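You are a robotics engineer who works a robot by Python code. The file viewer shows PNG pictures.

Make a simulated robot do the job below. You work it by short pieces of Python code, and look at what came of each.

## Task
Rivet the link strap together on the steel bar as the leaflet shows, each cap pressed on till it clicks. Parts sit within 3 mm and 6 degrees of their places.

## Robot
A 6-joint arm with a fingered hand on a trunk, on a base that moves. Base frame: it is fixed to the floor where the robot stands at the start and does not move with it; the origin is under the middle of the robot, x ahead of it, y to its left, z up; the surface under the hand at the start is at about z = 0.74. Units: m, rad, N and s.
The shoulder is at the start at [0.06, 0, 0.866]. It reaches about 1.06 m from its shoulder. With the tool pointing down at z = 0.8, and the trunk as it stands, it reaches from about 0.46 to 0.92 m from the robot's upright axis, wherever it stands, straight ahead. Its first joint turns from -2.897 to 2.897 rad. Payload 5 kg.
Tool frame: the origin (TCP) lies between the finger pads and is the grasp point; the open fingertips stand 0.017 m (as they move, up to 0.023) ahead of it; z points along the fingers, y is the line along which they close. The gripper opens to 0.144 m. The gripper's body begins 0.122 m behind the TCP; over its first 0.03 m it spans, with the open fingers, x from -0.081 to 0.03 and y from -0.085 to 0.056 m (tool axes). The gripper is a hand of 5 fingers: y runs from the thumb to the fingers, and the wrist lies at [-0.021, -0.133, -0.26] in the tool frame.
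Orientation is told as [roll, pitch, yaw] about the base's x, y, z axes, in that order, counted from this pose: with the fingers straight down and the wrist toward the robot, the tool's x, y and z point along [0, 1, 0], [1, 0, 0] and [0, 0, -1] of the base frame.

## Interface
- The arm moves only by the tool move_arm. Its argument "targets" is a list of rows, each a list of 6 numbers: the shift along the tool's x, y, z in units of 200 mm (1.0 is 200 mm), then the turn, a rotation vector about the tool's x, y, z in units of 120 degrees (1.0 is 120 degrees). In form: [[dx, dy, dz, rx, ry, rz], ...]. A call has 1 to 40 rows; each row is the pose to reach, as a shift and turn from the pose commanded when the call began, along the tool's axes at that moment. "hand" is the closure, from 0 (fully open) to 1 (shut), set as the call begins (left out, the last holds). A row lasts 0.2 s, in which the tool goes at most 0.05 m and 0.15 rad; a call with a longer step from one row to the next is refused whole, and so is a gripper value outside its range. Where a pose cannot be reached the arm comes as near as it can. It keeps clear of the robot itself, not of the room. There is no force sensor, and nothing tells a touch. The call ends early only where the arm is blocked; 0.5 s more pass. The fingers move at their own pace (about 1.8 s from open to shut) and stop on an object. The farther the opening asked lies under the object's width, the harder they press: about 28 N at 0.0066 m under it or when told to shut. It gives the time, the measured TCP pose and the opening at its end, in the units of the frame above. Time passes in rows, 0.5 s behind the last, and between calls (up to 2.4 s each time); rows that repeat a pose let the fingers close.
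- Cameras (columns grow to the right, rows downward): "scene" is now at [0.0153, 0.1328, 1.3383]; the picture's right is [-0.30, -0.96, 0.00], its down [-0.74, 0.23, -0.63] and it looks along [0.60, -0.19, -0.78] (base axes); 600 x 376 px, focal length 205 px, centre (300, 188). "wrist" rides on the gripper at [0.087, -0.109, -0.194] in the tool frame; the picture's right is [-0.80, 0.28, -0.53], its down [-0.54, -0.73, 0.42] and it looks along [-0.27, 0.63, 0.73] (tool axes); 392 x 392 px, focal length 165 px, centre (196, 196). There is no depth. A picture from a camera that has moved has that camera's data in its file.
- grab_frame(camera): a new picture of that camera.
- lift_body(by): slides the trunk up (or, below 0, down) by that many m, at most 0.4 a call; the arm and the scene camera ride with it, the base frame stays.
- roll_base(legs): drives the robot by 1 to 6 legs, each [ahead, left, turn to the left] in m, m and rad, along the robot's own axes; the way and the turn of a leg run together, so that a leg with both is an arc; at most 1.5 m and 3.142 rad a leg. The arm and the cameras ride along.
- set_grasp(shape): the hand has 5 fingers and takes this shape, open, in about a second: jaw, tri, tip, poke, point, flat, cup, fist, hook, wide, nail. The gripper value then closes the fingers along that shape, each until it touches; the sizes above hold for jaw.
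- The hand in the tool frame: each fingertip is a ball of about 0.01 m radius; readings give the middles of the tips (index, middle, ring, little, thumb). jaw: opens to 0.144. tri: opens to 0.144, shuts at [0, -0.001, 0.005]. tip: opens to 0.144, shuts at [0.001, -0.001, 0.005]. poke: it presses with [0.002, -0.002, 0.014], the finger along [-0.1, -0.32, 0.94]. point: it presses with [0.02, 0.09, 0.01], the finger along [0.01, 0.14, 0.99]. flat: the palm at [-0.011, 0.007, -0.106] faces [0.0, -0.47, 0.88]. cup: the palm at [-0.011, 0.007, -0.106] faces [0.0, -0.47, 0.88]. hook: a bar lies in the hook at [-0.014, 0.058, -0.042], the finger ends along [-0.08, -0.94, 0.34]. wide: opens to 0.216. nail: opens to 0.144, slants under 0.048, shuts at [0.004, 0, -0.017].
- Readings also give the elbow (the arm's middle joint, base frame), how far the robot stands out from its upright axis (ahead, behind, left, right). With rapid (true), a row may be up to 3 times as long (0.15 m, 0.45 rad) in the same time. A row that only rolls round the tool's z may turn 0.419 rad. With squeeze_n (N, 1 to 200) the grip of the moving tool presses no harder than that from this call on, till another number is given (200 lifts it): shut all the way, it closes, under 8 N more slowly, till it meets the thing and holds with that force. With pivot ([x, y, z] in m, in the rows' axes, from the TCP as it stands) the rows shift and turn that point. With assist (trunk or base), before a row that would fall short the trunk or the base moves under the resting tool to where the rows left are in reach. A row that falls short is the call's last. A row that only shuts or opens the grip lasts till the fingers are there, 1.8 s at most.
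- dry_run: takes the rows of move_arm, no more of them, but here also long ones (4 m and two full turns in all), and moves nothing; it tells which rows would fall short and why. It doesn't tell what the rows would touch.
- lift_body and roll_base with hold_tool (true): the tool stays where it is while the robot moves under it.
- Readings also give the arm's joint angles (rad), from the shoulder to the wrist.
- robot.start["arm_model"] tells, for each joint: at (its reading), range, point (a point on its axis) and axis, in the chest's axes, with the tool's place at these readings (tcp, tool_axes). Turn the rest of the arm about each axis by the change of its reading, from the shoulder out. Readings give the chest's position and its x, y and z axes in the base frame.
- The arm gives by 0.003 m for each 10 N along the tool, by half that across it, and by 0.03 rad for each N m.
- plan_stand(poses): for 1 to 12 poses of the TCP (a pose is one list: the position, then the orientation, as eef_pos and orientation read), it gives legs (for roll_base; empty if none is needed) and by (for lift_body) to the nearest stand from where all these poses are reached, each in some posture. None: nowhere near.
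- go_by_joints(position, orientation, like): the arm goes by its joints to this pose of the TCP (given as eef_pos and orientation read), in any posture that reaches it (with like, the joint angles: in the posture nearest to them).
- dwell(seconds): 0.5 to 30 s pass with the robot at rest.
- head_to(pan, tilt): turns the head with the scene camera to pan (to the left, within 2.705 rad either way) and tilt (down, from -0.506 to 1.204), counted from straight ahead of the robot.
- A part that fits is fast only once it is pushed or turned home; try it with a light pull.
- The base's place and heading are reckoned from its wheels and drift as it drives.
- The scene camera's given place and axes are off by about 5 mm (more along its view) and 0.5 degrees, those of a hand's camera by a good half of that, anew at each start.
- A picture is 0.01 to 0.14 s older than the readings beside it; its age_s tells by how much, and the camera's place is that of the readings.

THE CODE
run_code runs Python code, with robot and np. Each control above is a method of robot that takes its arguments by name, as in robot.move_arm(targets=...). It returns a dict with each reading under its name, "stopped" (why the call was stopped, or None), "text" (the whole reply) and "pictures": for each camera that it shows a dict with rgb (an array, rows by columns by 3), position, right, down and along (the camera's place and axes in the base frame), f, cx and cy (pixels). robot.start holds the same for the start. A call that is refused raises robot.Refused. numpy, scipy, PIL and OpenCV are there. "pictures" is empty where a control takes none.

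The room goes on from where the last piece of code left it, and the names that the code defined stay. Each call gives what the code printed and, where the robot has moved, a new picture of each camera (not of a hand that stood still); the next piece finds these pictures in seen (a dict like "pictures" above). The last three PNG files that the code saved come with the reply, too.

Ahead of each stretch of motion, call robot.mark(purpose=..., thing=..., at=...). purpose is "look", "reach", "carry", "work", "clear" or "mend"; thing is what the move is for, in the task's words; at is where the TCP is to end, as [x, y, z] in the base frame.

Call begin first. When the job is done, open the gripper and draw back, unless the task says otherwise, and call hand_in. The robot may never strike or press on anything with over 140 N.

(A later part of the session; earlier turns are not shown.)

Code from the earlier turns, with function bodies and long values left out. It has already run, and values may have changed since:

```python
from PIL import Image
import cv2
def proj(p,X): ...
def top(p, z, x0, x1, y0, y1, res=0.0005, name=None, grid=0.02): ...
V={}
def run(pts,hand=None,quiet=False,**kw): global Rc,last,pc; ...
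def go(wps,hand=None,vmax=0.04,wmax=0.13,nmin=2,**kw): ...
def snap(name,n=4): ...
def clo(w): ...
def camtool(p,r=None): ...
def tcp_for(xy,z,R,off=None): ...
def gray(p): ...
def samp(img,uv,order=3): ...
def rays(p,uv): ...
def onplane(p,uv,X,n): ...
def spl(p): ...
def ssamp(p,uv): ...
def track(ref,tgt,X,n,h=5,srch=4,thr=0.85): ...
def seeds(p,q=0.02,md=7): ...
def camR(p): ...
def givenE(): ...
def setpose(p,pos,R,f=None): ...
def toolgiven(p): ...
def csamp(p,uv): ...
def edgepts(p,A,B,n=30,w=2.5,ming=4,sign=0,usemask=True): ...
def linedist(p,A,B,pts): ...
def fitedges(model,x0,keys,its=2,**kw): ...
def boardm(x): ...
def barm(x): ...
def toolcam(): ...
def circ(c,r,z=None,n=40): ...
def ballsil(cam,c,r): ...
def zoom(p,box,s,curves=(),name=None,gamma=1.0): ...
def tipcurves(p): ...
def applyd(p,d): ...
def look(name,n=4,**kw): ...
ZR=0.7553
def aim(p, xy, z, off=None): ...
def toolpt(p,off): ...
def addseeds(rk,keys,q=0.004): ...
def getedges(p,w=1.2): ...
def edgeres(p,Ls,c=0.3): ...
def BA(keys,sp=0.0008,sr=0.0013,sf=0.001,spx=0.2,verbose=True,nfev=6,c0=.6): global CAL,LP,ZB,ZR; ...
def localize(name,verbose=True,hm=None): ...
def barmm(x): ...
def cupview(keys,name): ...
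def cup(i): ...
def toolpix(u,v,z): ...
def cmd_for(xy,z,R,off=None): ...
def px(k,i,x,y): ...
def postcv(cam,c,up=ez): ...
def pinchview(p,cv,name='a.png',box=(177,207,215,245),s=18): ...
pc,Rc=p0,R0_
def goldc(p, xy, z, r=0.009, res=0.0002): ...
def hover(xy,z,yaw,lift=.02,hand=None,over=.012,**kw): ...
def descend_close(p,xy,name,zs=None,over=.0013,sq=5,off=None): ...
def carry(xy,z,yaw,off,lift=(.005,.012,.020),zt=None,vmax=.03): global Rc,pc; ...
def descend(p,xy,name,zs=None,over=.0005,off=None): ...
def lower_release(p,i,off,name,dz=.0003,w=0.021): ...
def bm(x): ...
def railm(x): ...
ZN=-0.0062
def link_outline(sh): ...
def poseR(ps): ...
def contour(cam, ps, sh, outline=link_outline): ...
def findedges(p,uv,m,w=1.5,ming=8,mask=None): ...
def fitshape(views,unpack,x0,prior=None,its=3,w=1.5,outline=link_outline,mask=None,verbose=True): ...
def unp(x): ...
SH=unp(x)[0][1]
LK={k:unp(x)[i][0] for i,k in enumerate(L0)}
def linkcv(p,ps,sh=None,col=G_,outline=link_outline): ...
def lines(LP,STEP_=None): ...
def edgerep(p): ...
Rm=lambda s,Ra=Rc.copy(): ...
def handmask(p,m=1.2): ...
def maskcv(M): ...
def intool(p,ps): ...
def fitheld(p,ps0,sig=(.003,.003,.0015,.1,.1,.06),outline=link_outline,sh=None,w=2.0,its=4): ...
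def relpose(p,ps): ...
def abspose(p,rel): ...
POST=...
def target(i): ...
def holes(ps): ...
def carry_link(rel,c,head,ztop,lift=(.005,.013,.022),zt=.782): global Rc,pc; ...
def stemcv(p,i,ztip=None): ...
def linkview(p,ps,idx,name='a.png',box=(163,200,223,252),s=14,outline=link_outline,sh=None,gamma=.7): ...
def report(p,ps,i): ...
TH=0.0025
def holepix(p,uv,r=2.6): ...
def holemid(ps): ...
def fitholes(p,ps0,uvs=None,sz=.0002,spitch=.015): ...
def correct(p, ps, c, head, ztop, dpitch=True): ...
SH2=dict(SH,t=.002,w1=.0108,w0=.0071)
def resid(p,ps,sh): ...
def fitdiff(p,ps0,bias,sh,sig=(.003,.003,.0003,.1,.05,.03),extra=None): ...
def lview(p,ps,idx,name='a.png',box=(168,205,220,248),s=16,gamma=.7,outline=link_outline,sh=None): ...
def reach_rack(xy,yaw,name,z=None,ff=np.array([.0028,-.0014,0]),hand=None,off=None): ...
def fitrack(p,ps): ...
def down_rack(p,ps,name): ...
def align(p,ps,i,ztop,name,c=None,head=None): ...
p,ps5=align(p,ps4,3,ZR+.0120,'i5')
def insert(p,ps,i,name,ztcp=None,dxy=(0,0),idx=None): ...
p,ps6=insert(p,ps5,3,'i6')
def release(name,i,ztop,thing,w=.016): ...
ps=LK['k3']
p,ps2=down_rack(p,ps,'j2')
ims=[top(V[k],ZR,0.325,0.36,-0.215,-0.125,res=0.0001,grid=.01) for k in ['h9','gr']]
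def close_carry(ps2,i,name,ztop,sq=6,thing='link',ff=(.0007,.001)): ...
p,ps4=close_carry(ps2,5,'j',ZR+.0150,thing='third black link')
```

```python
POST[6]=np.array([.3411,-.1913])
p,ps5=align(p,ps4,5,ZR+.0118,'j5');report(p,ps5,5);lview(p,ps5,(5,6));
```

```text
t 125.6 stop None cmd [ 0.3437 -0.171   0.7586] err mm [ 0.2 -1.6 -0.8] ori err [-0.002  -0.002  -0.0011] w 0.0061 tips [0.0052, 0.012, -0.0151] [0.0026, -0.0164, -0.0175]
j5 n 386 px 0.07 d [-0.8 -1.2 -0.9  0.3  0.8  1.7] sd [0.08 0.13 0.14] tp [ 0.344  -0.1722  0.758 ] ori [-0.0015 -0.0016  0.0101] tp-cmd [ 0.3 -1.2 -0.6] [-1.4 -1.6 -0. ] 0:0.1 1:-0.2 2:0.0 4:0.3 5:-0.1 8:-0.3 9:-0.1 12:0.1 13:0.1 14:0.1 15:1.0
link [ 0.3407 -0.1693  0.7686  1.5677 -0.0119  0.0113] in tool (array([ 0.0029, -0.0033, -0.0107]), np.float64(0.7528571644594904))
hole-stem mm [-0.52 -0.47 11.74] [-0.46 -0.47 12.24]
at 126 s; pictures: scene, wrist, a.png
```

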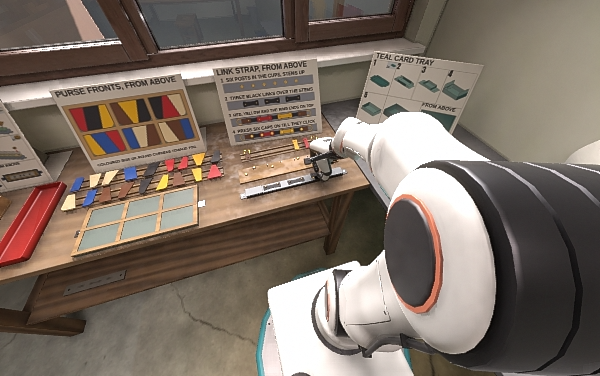

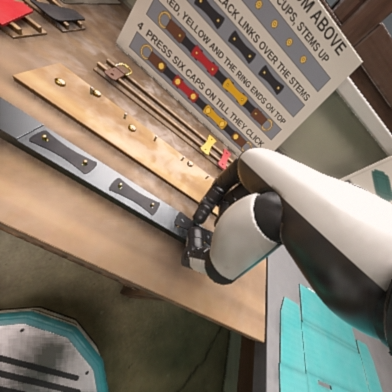

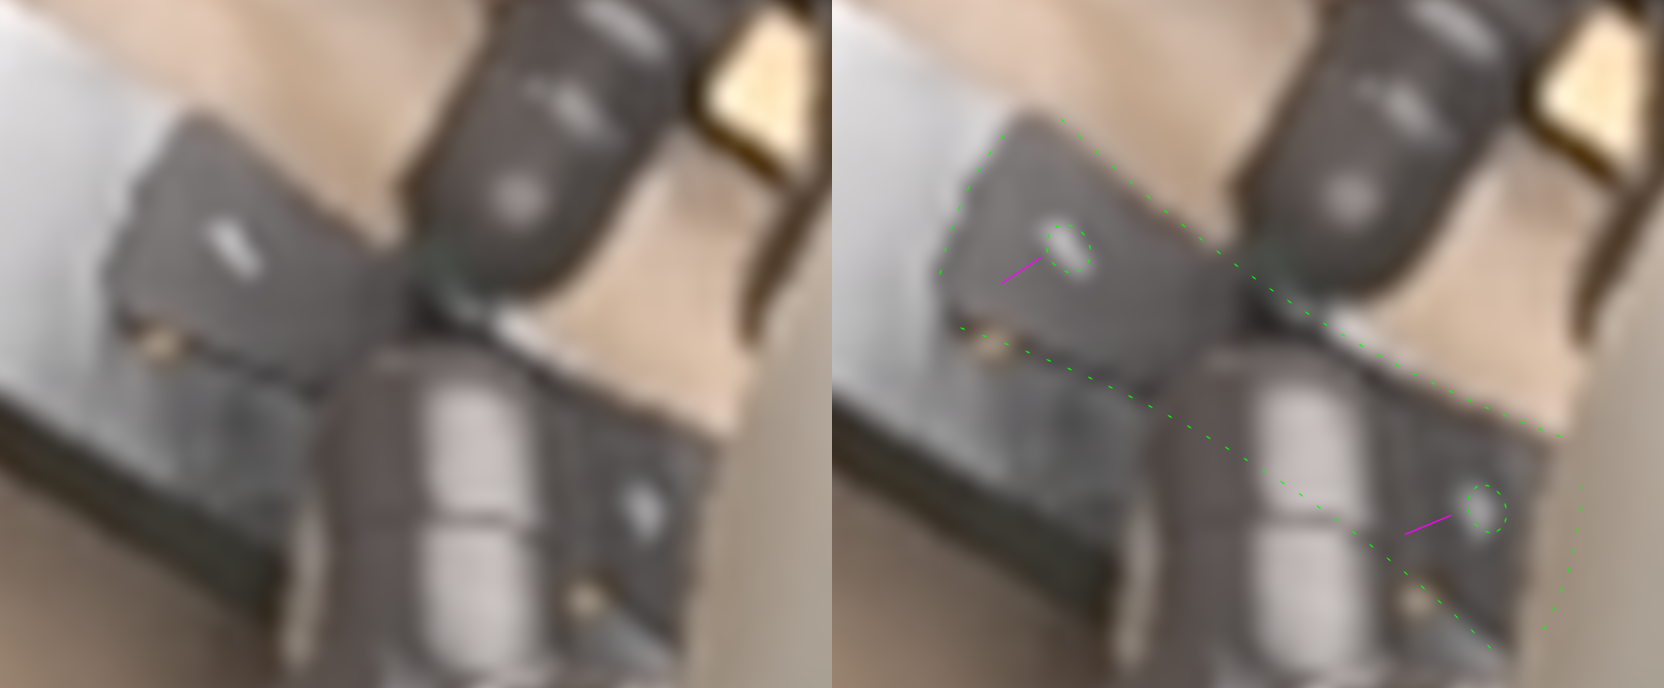

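```python
p,ps6=insert(p,ps5,5,'j6',dxy=(.0007,.0005));report(p,ps6,5);lview(p,ps6,(5,6));
```

```text
t 126.6 stop None cmd [ 0.3444 -0.1705  0.7515] err mm [-1.8 -0.9  0.3] ori err [ 0.     -0.002  -0.0011] w 0.0061 tips [0.0052, 0.012, -0.0151] [0.0026, -0.0164, -0.0175]
j6 n 384 px 0.07 d [-1.  -0.3  0.6  0.2  0.7  0.4] sd [0.07 0.13 0.13] tp [ 0.3444 -0.1714  0.7515] ori [-0.0007 -0.001   0.0093] tp-cmd [ 0.  -0.9  0.1] [-0.7 -1.  -0.8] 0:0.0 1:-0.1 2:0.1 4:0.2 5:-0.1 9:-0.1 12:0.1 13:0.5 14:0.1 15:1.0
link [ 0.3411 -0.1685  0.7622  1.5669 -0.0113  0.0105] in tool (array([ 0.0029, -0.0033, -0.0107]), np.float64(0.7528571644594754))
hole-stem mm [-0.1   0.26  5.29] [-0.08  0.26  5.77]
at 127 s; pictures: scene, wrist, a.png
```

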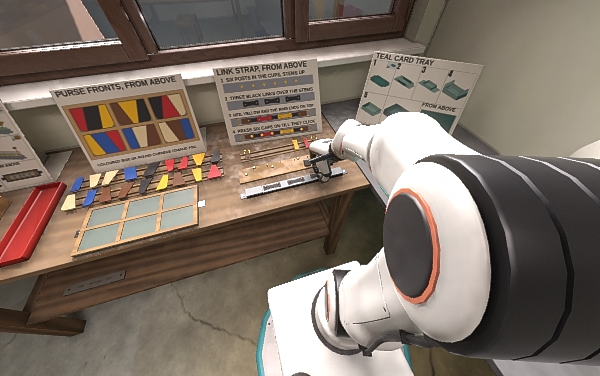

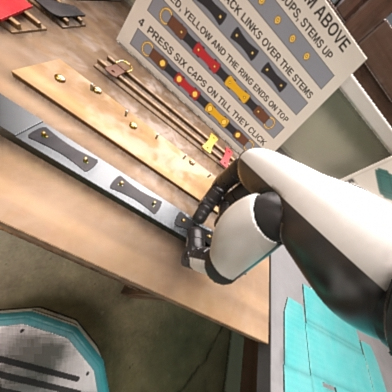

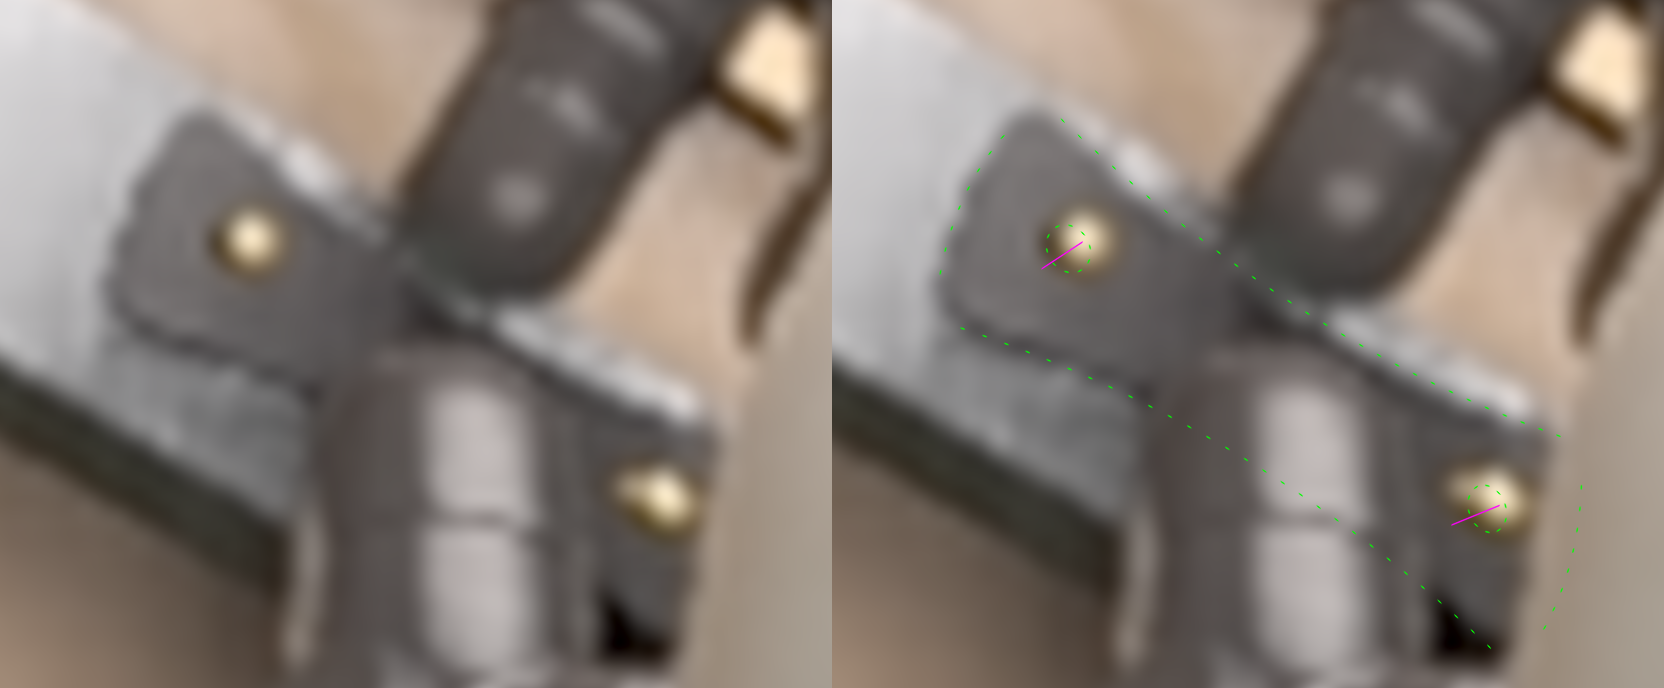

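```python
p=release('j7',5,ZR+TH,'third black link')
robot.mark(purpose='reach',thing='red link',at=[0.539,-0.188,0.745])
ps=LK['r'];p=reach_rack(ps[:2],ps[3]-np.pi/2,'k1',ff=np.array([.002,0,0]))
p,ps2=down_rack(p,ps,'k2')
```

```text
t 128.1 stop None cmd [ 0.3444 -0.1705  0.7515] err mm [-1.6 -0.9  0.4] ori err [ 0.     -0.002  -0.0011] w 0.0153 tips [0.0037, 0.019, -0.0147] [0.0032, -0.0191, -0.0176]
t 132.3 stop None cmd [ 0.5382 -0.1876  0.7566] err mm [-0.7  1.3  0.9] ori err [ 0.0039 -0.0032  0.0036] w 0.0154 tips [0.0037, 0.019, -0.0147] [0.0032, -0.0191, -0.0176]
k1 n 91 px 0.23 d [-0.2 -0.3 -0.3 -0.7  2.1  0.4] sd [0.03 0.08 0.05] tp [ 0.5362 -0.1871  0.7565] ori [-0.0015  0.004  -1.6112] tp-cmd [-2.   0.5 -0.1] [4.1 1.4 3.5] 0:0.1 1:-0.0 4:-0.1 5:-0.0 10:0.0 12:-0.0 13:-0.0 14:-0.0 15:0.1
rms 0.88 n 59 sd mm [0.14 0.14 6.68]
moved mm [  0.0422   0.7121   0.     -13.7226]
t 133.4 stop None cmd [ 0.5382 -0.1874  0.7448] err mm [ 0.5  0.3 -0.3] ori err [ 0.0039 -0.0032  0.0036] w 0.0156 tips [0.0037, 0.019, -0.0147] [0.0032, -0.0191, -0.0176]
k2 n 85 px 0.27 d [-0.4  0.2  0.1  0.1  2.6 -0.4] sd [0.04 0.08 0.05] tp [ 0.5371 -0.1868  0.7444] ori [-0.0021  0.0035 -1.6115] tp-cmd [-1.1  0.6 -0.3] [3.6 2.  3.1] 0:0.1 1:-0.0 4:-0.1 5:0.3 12:-0.1 13:0.0 14:-0.0 15:0.1
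rms 0.78 n 64 sd mm [0.15 0.12 6.02]
[ 0.5402 -0.1863  0.7545 -0.0685  0.      0.    ] (array([ 0.0031, -0.0007, -0.0101]), np.float64(1.593175137023031))
at 133 s; pictures: scene, wrist, c.png, a.png
```

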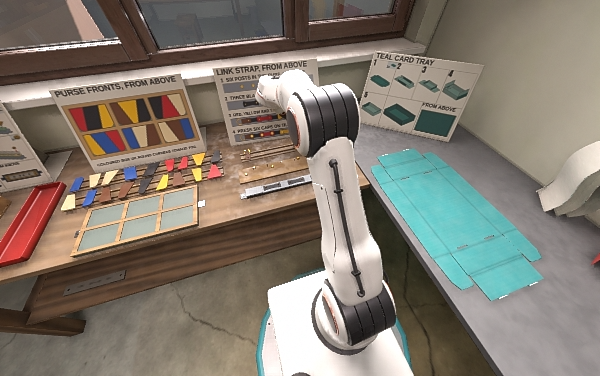

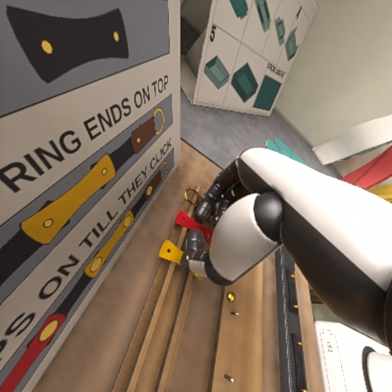

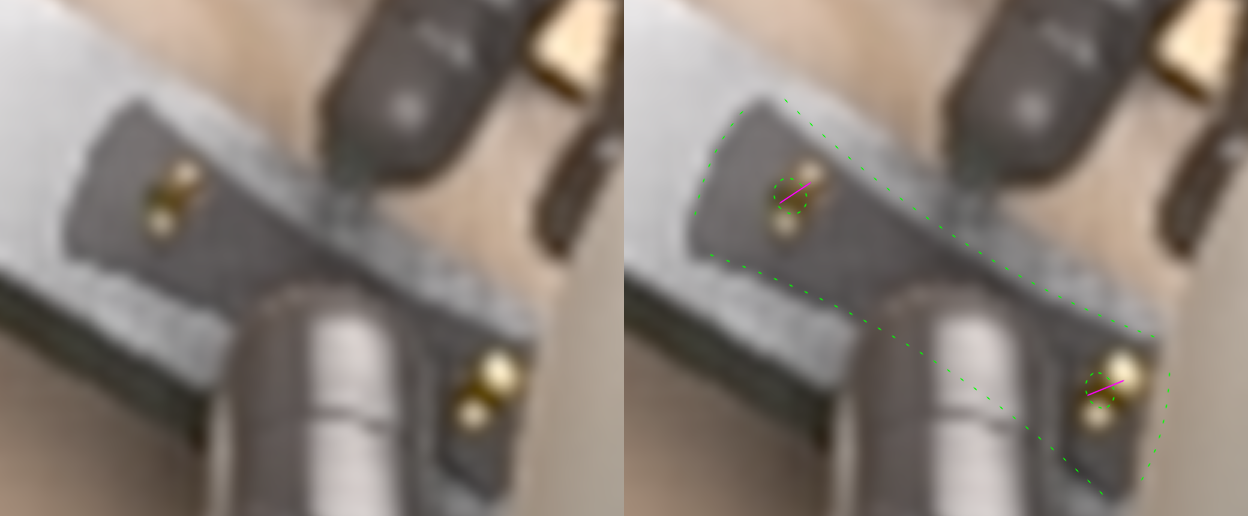

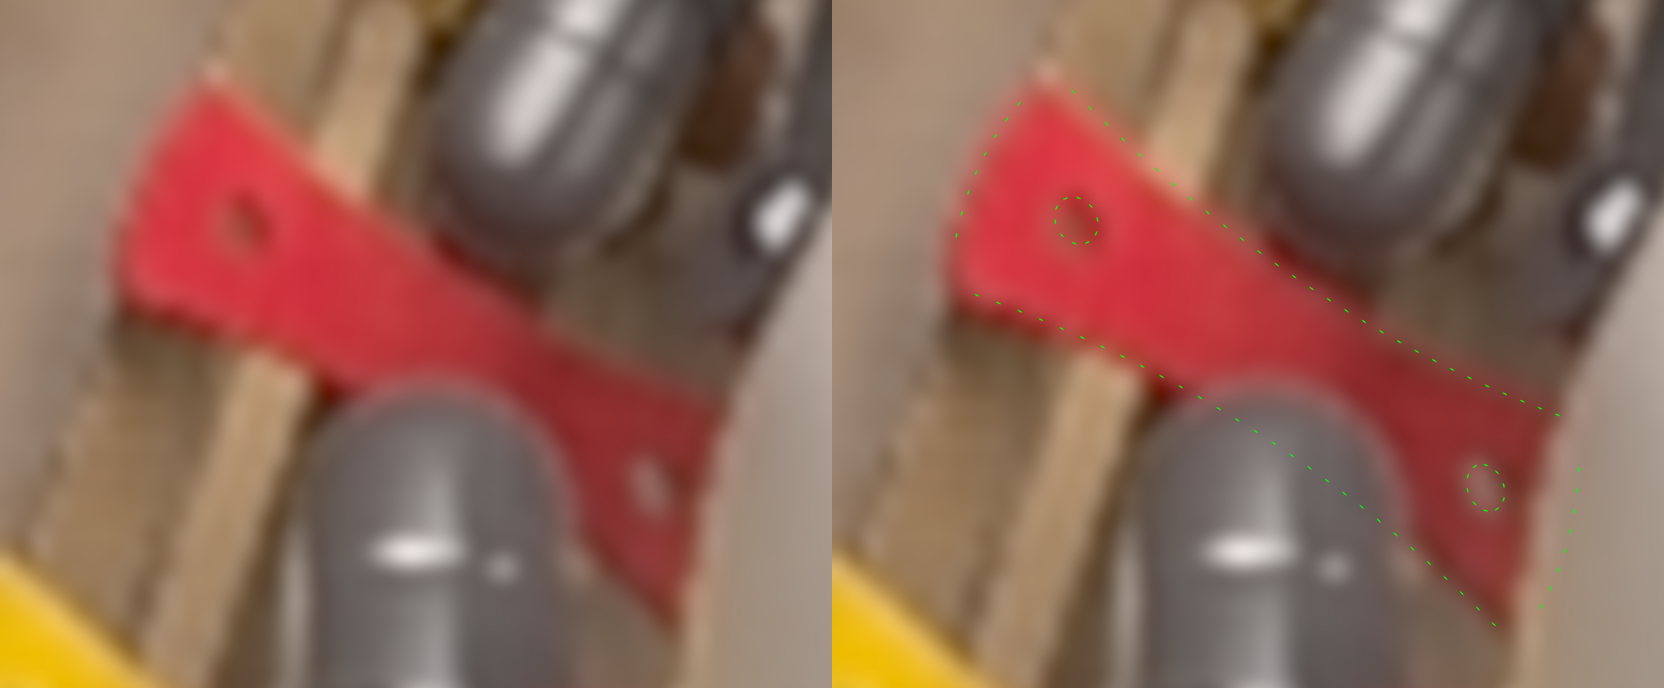

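```python
for i,ks in((1,['i4','i7','j4','j7']),(3,['j4','j7'])):
    c,head=target(i)
    x=fitshape([V[k] for k in ks],lambda x:[(np.r_[x[:2],x[3],x[2]],SH2)],np.r_[c,head,ZR+TH],w=2)
    h=holes(np.r_[x[:2],x[3],x[2],0,0]);print(i,x,np.round((h[0][:2]-POST[i])*1e3,2),np.round((h[1][:2]-POST[i+1])*1e3,2))
rows=[]
for k in('i7','j7'):
    q=V[k];ims=[]
    for i in(1,2,3,4):
        ci=np.round(proj(q,np.r_[POST[i],ZR+.004])).astype(int);ims.append(zoom(q,(ci[0]-7,ci[1]-7,ci[0]+7,ci[1]+7),24,stemcv(q,i),gamma=.8))
    rows.append(np.hstack(ims))
Image.fromarray(np.vstack(rows)).save('c.png')
p,ps4=close_carry(ps2,2,'k',ZR+.0150,thing='red link')
```

```text
rms 0.52 n 364 sd mm [0.09 0.07 1.59 0.15]
1 [0.3413 0.011  1.573  0.7583] [0.8  0.09] [0.4  0.19]
rms 0.43 n 186 sd mm [0.21 0.07 2.31 0.37]
3 [ 0.3402 -0.0797  1.5786  0.7585] [-1.27 -0.76] [-0.62 -1.16]
t 134.9 stop None cmd [ 0.5382 -0.1874  0.7448] err mm [ 0.5  0.2 -0.3] ori err [ 0.0039 -0.0032  0.0036] w 0.0075 tips [0.004, 0.0131, -0.0162] [0.0032, -0.0148, -0.0183]
rms 0.76 n 59 sd mm [ 0.21  0.22  0.3  11.16 21.95 16.01]
[ 0.5403 -0.1847  0.7545 -0.1372 -0.0088 -0.0056] (array([ 0.0031, -0.0024, -0.01  ]), np.float64(5.534935753582615))
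t 140.1 stop None cmd [ 0.3445 -0.0359  0.7616] err mm [ 0.9 -0.6  1.4] ori err [0.0017 0.0032 0.0047] w 0.0074 tips [0.004, 0.0131, -0.0162] [0.0032, -0.0148, -0.0183]
k4 n 425 px 0.07 d [-1.2  0.7 -0.   0.8 -0.3  0.1] sd [0.06 0.06 0.09] tp [ 0.3458 -0.0363  0.7617] ori [0.0013 0.0011 0.1066] tp-cmd [ 1.3 -0.4  0.1] [1.2 1.2 3.3] 0:0.1 1:-0.2 2:0.0 4:0.3 5:-0.1 6:-0.0 7:-0.0 8:0.0 9:-0.3 10:-0.0 11:-0.0 12:0.1 14:0.2 15:0.9
holes px [array([183.4 , 219.04]), array([208.04, 237.57])] contrast [116, 170]
link [ 0.3437 -0.034   0.7717  1.5791 -0.0112 -0.01  ] in tool (array([ 0.0025, -0.0019, -0.01  ]), np.float64(5.63327826390632))
hole-stem mm [ 2.48  0.23 15.27] [ 2.55 -0.07 14.81]
at 140 s; pictures: scene, wrist, c.png, a.png, b.png
```

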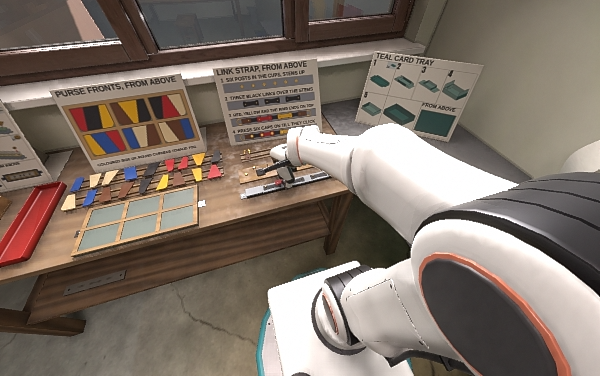

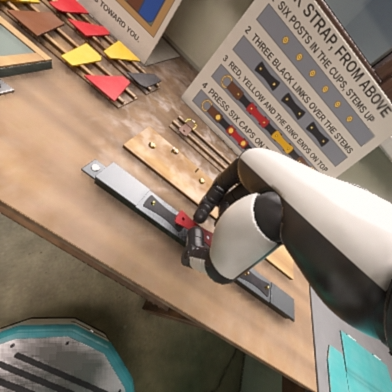

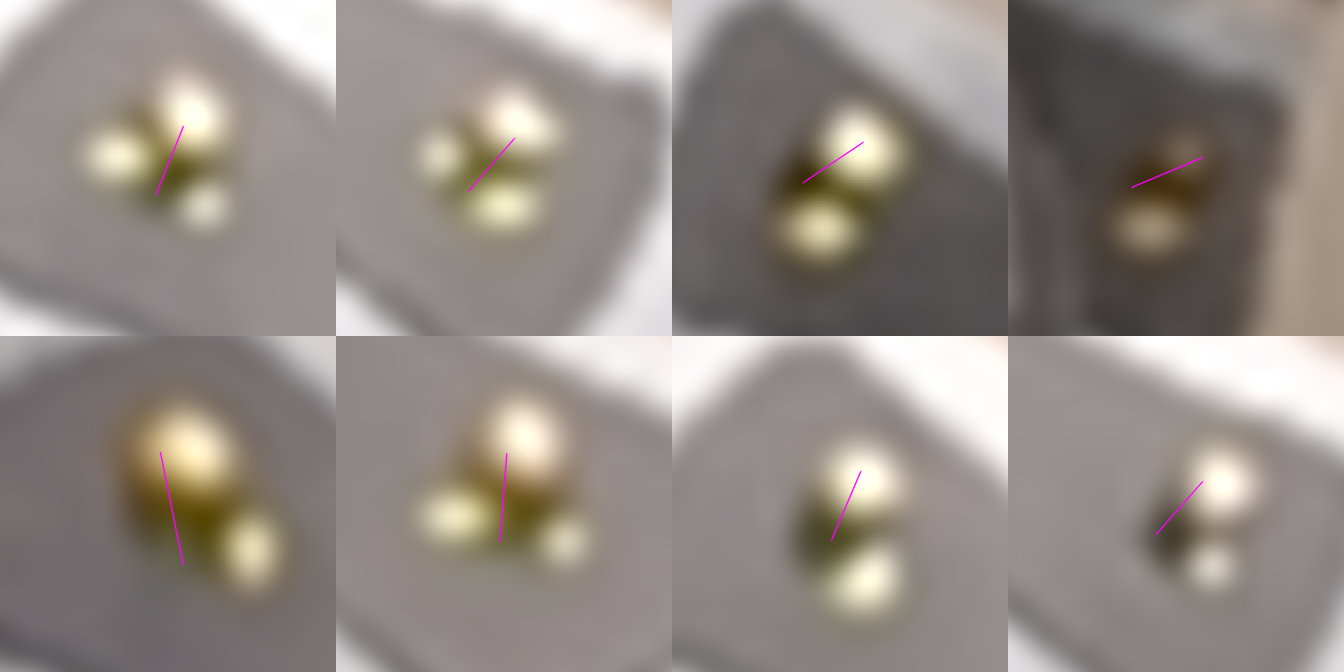

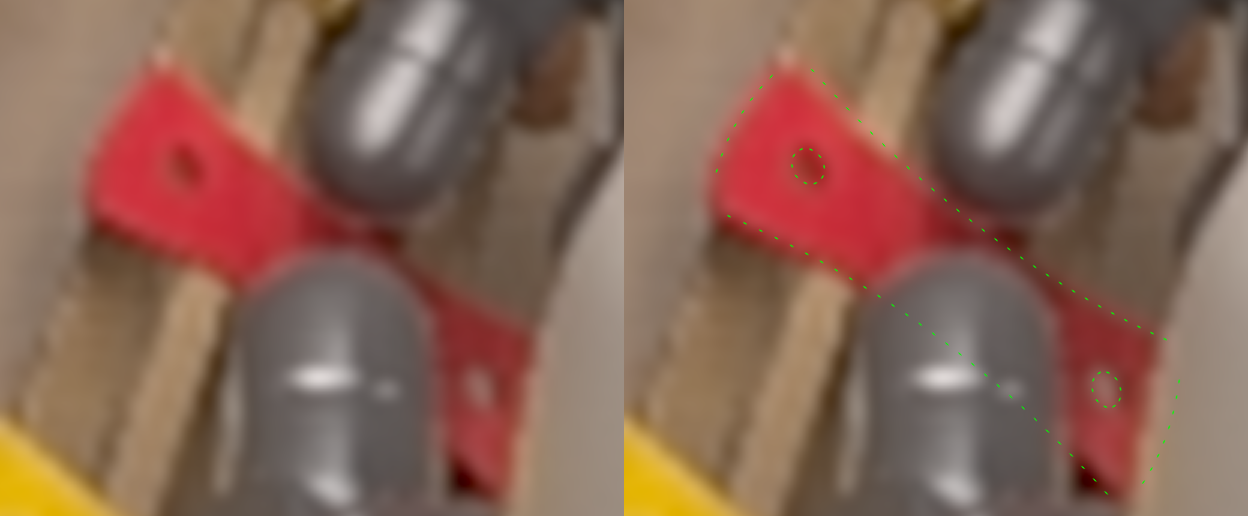

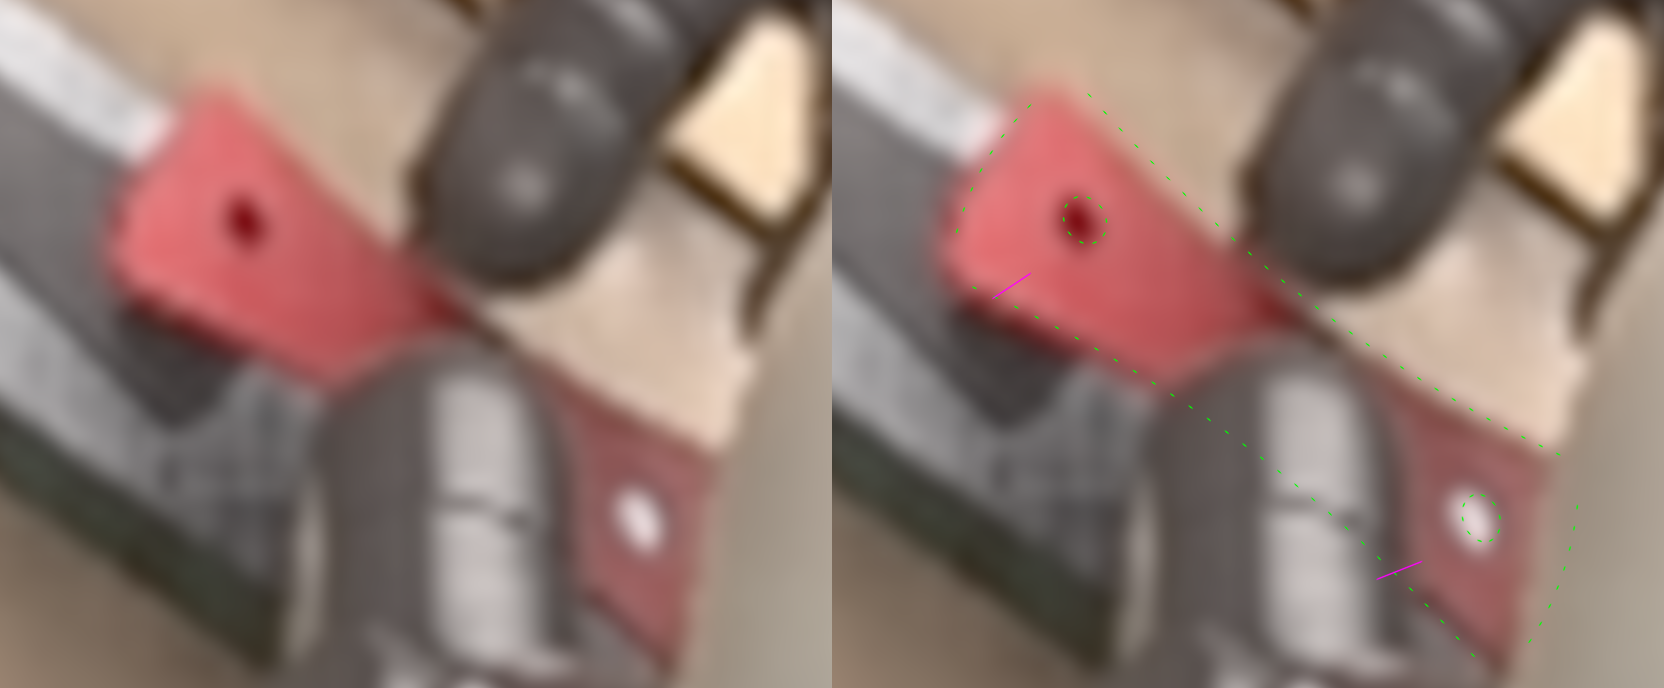

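```python
POST.update({1:np.array([.3408,.0333]),2:np.array([.3412,-.0117]),3:np.array([.3408,-.0566]),4:np.array([.3408,-.1014])})
p,ps5=align(p,ps4,2,ZR+.0118,'k5');report(p,ps5,2);lview(p,ps5,(2,3));
```

```text
t 140.8 stop None cmd [ 0.3418 -0.0361  0.7584] err mm [ 0.1 -0.5  0.1] ori err [0.0017 0.0032 0.0059] w 0.0074 tips [0.004, 0.0131, -0.0162] [0.0032, -0.0148, -0.0183]
k5 n 441 px 0.07 d [ 0.   0.5 -0.2  1.1  0.8 -0.7] sd [0.06 0.06 0.09] tp [ 0.3416 -0.0365  0.758 ] ori [0.0017 0.0021 0.0899] tp-cmd [-0.2 -0.4 -0.4] [1.5 2.2 3.8] 0:0.2 1:-0.2 2:0.0 4:0.3 5:-0.1 6:0.0 7:-0.0 8:0.0 9:-0.3 10:-0.1 11:0.0 12:0.1 14:0.2 15:0.9
link [ 0.3395 -0.0342  0.768   1.5624 -0.0101 -0.0103] in tool (array([ 0.0025, -0.0019, -0.01  ]), np.float64(5.633278263906285))
hole-stem mm [-1.49 -0.01 11.6 ] [-1.46 -0.11 11.13]
at 141 s; pictures: scene, wrist, a.png
```

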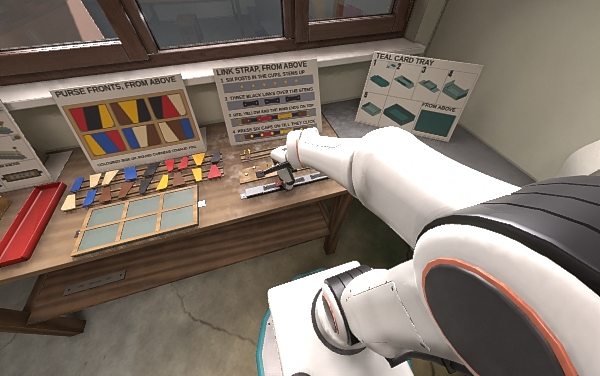

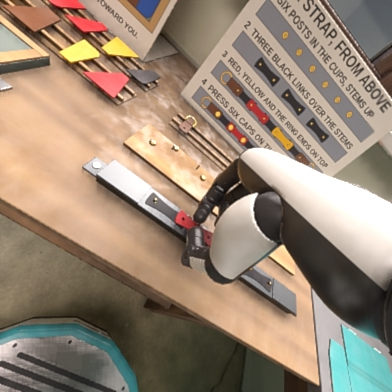

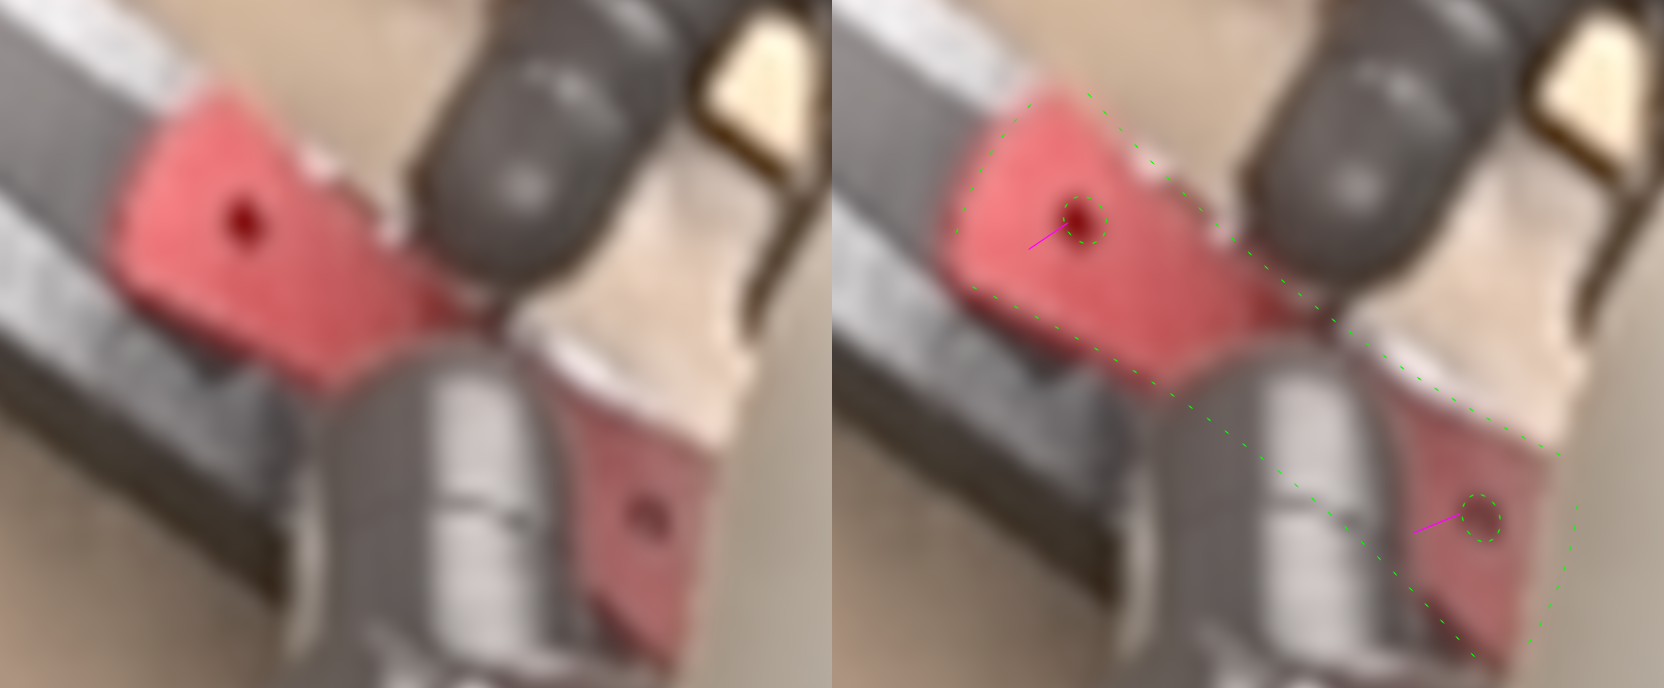

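```python
import inspect
report(p,ps5,2)
print(pc,p['tp'])
robot.mark(purpose='carry',thing='red link',at=[0.343,-0.037,0.7515])
p,ps6=align(p,ps5,2,ZR+.0105,'k6')
report(p,ps6,2)
ps6b=fitholes(p,ps6);report(p,ps6b,2)
lview(p,ps6b,(2,3),'b.png');print(pc,p['tp'])
```

```text
link [ 0.3395 -0.0342  0.768   1.5624 -0.0101 -0.0103] in tool (array([ 0.0025, -0.0019, -0.01  ]), np.float64(5.633278263906285))
hole-stem mm [-1.49 -0.01 11.6 ] [-1.46 -0.11 11.13]
[ 0.3418 -0.0361  0.7584] [ 0.3416 -0.0365  0.758 ]
t 141.4 stop None cmd [ 0.3433 -0.036   0.7575] err mm [-0.3 -1.2 -0. ] ori err [0.0017 0.0032 0.0064] w 0.0077 tips [0.0041, 0.0129, -0.0161] [0.0032, -0.0148, -0.0183]
k6 n 434 px 0.06 d [-0.6  0.1 -0.5  1.4 -0.7 -0.5] sd [0.06 0.06 0.09] tp [ 0.3436 -0.0366  0.7572] ori [0.0006 0.002  0.0905] tp-cmd [ 0.3 -0.6 -0.3] [0.5 2.  4.9] 0:0.2 1:-0.2 2:0.0 4:0.3 5:-0.1 6:0.0 7:0.0 8:-0.0 9:-0.3 10:-0.1 11:0.0 12:0.1 14:0.2
link [ 0.3416 -0.0343  0.7673  1.5629 -0.0104 -0.0092] in tool (array([ 0.0025, -0.0019, -0.01  ]), np.float64(5.633278263906255))
hole-stem mm [ 0.54 -0.07 10.82] [ 0.58 -0.16 10.41]
holes px [array([183.32, 219.48]), array([208.76, 236.86])] contrast [126, 73]
link [ 0.342  -0.0346  0.7673  1.6015 -0.0104  0.0084] in tool (array([ 0.0021, -0.0014, -0.0101]), np.float64(3.423748854239351))
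hole-stem mm [ 0.15 -0.42 10.47] [ 1.93 -0.5  10.84]
[ 0.3433 -0.036   0.7575] [ 0.3436 -0.0366  0.7572]
at 141 s; pictures: scene, wrist, b.png
```

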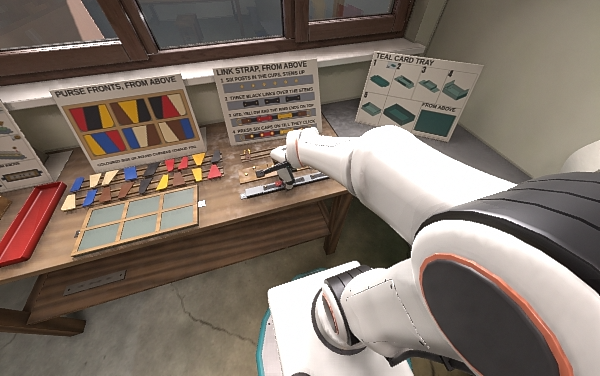

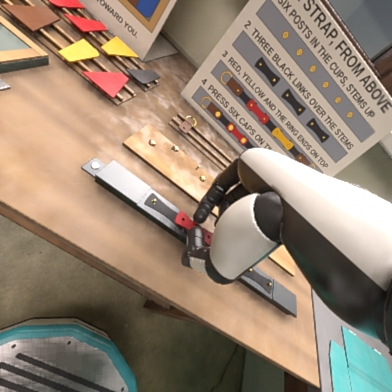

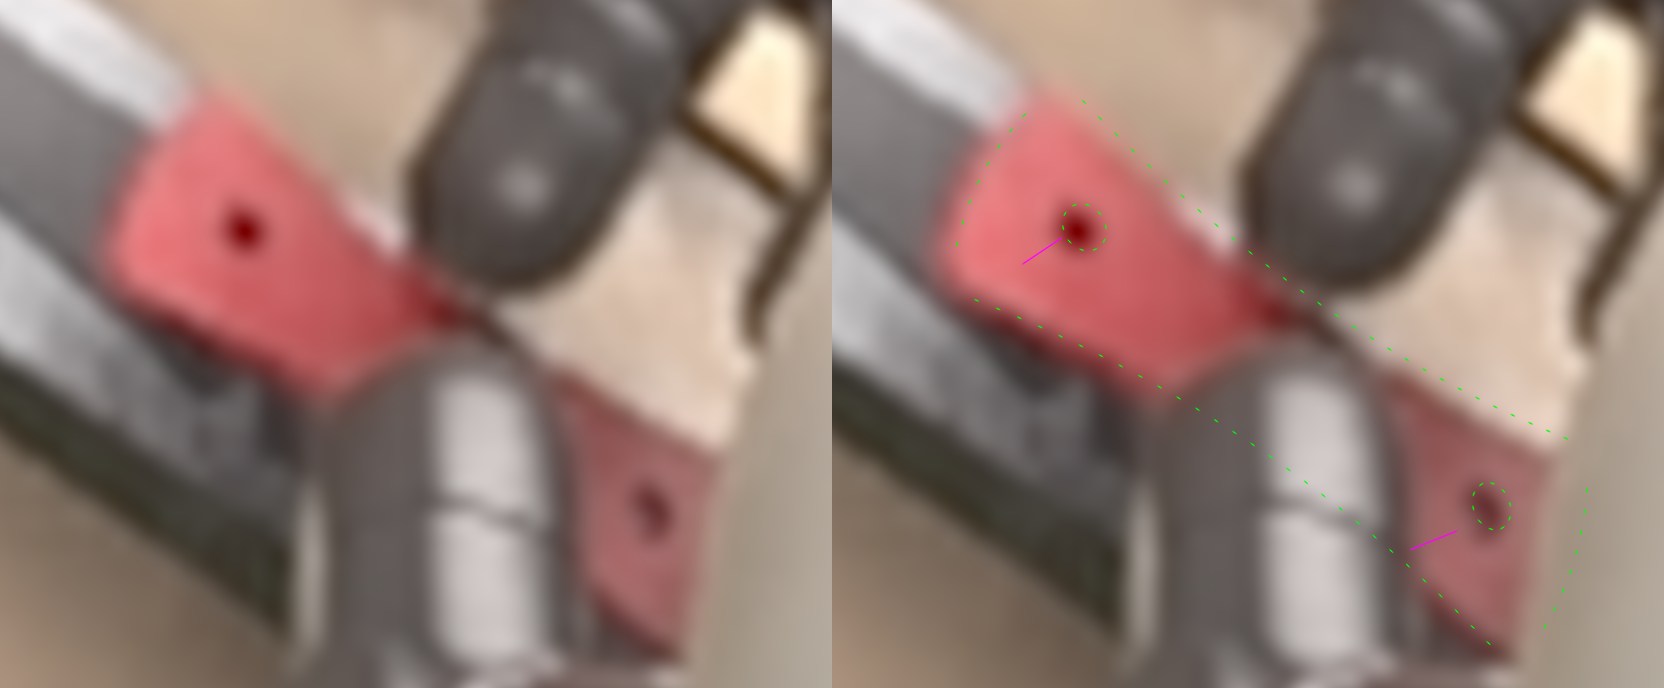

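```python
print([k for k in V if k.startswith('k')])
ims=[zoom(V[k],(172,207,218,247),12,[],gamma=.7) for k in ['k4','k5','k6']]
ims2=[zoom(V[k],(202,230,216,244),39,[],gamma=.7) for k in ['k4','k5','k6']]
a=np.hstack(ims);b=np.hstack(ims2)
W=max(a.shape[1],b.shape[1]);out=np.zeros((a.shape[0]+b.shape[0],W,3),np.uint8);out[:a.shape[0],:a.shape[1]]=a;out[a.shape[0]:,:b.shape[1]]=b
Image.fromarray(out).save('a.png')
for k in ['k4','k5','k6']:
    print(k,holepix(V[k],(183.3,219.5)),holepix(V[k],(208.7,236.9)))
for k,ps in [('k5',ps5),('k6',ps6)]:
    x=fitheld(V[k],ps,sig=(.003,.003,.0003,.1,.03,.02),sh=SH2);report(V[k],x,2)
```

```text
['k1', 'k2', 'k3', 'k4', 'k5', 'k6']
k4 (array([183.3992, 219.0432]), np.float64(116.26704166151309)) (array([208.0383, 237.5655]), np.float64(169.69300477586773))
k5 (array([183.3776, 219.0843]), np.float64(129.93119723080474)) (array([208.53 , 237.235]), np.float64(67.5861487110454))
k6 (array([183.322 , 219.4768]), np.float64(125.54895754942689)) (array([208.7618, 236.8552]), np.float64(73.22888146673809))
rms 0.68 n 57 sd mm [ 0.22  0.18  0.29 10.77 20.5  15.89]
link [ 0.3393 -0.0337  0.768   1.5707  0.0632 -0.0061] in tool (array([ 0.003 , -0.0021, -0.01  ]), np.float64(5.155788595869715))
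hole-stem mm [-1.92  0.46 11.46] [-1.52  0.36 11.18]
rms 0.63 n 57 sd mm [ 0.22  0.18  0.3  10.8  19.24 16.59]
link [ 0.3414 -0.0339  0.7672  1.5933  0.0624  0.0039] in tool (array([ 0.0029, -0.002 , -0.01  ]), np.float64(3.8967496635572343))
hole-stem mm [-0.33  0.3  10.5 ] [ 1.08  0.22 10.67]
at 141 s; pictures: a.png
```

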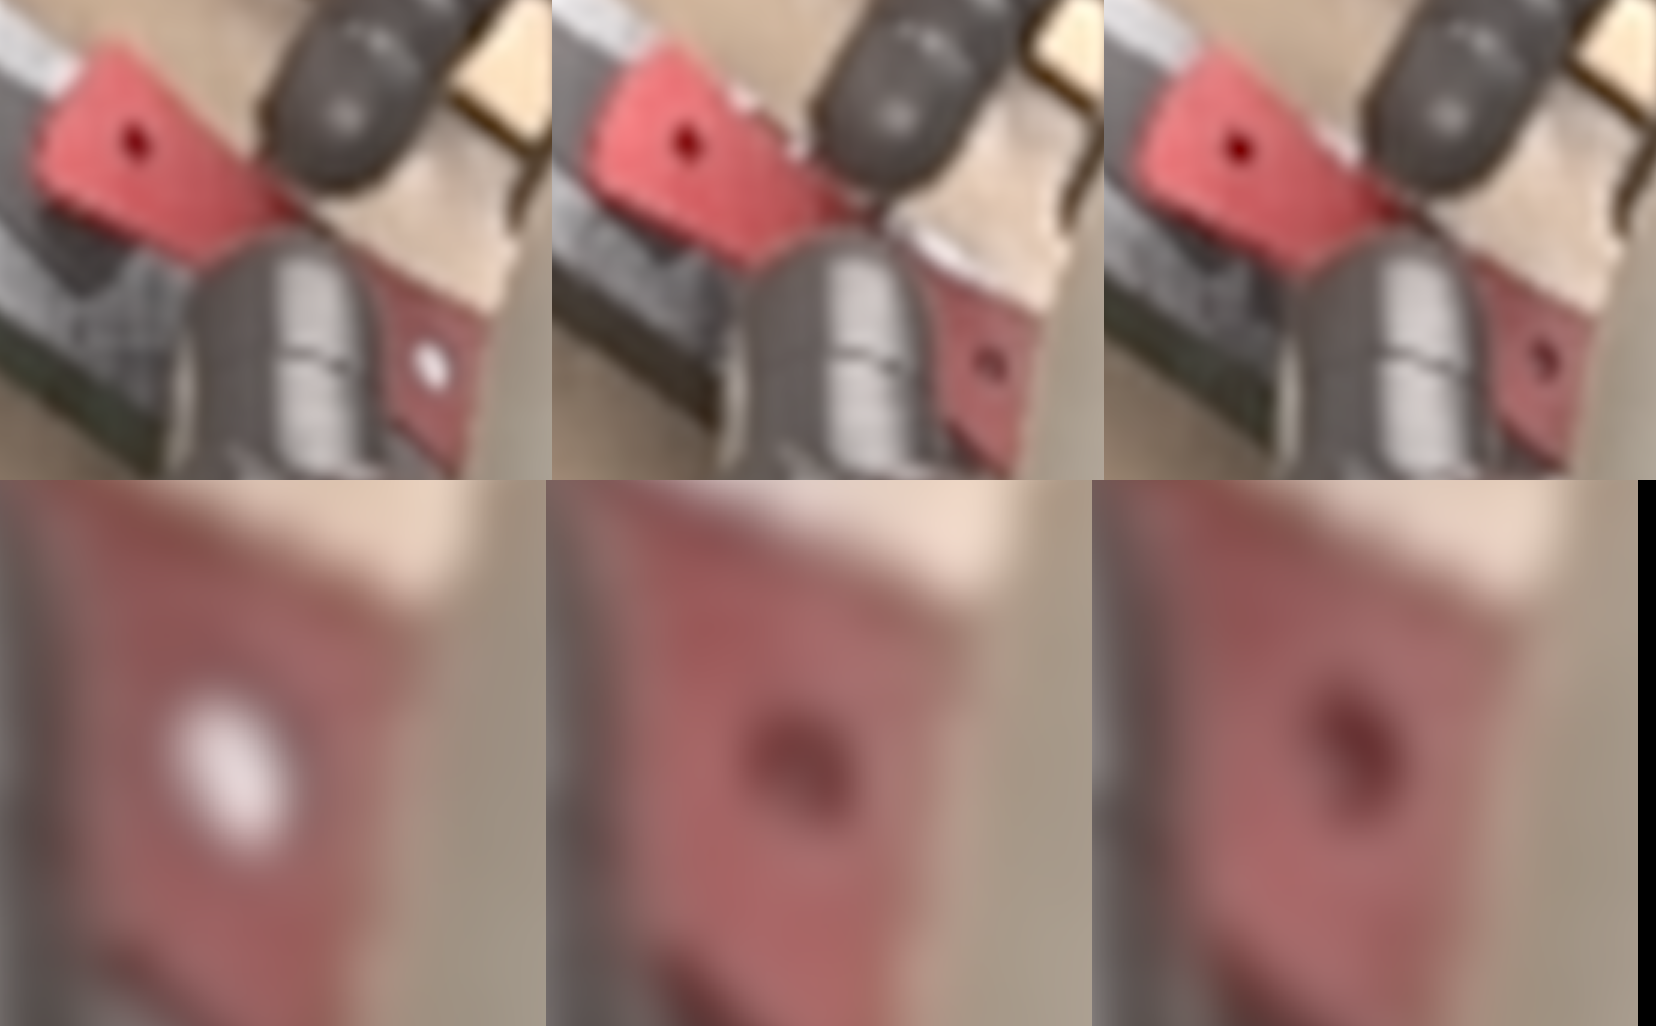

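```python
ps6c=ps6.copy();ps6c[3]+=.030
report(p,ps6c,2)
p,ps7=align(p,ps6c,2,ZR+.0090,'k7')
report(p,ps7,2)
ps7b=fitholes(p,ps7);report(p,ps7b,2)
x=fitheld(p,ps7,sig=(.003,.003,.0003,.1,.03,.02),sh=SH2);report(p,x,2)
lview(p,ps7,(2,3),'b.png');print(pc,p['tp'])
```

```text
link [ 0.3416 -0.0343  0.7673  1.5929 -0.0104 -0.0092] in tool (array([ 0.0025, -0.0019, -0.01  ]), np.float64(3.9144155606413875))
hole-stem mm [-0.14 -0.07 10.82] [ 1.26 -0.16 10.41]
t 142.2 stop None cmd [ 0.3426 -0.036   0.7559] err mm [ 0.1 -0.3  1.3] ori err [0.0008 0.004  0.0014] w 0.0078 tips [0.0041, 0.0129, -0.0161] [0.0032, -0.0148, -0.0183]
k7 n 441 px 0.07 d [ 0.2  0.1 -0.4  1.7 -1.  -0.2] sd [0.06 0.06 0.09] tp [ 0.3427 -0.0361  0.7564] ori [0.0016 0.0025 0.0555] tp-cmd [ 0.1 -0.1  0.5] [1.5 2.6 0.9] 0:0.1 1:-0.2 2:-0.1 4:0.3 5:-0.1 6:-0.0 7:0.1 8:0.0 9:-0.2 10:-0.1 11:0.0 12:0.1 14:0.2
link [ 0.3408 -0.0337  0.7664  1.5579 -0.0098 -0.0102] in tool (array([ 0.0025, -0.0019, -0.01  ]), np.float64(3.9144155606413986))
hole-stem mm [-0.15  0.5  10.  ] [-0.33  0.41  9.55]
holes px [array([182.72, 219.27]), array([207.89, 237.06])] contrast [105, 97]
link [ 0.3406 -0.0331  0.7664  1.5562 -0.0098 -0.0047] in tool (array([ 0.0032, -0.002 , -0.01  ]), np.float64(4.014242941955334))
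hole-stem mm [-0.3   1.14  9.89] [-0.55  1.04  9.68]
rms 0.86 n 51 sd mm [ 0.23  0.25  0.3  12.55 24.39 18.75]
link [ 0.3407 -0.0334  0.7664  1.5595  0.0299 -0.0117] in tool (array([ 0.0028, -0.0019, -0.01  ]), np.float64(3.8219444936330462))
hole-stem mm [-0.26  0.79 10.01] [-0.36  0.7   9.48]
[ 0.3426 -0.036   0.7559] [ 0.3427 -0.0361  0.7564]
at 142 s; pictures: scene, wrist, b.png
```

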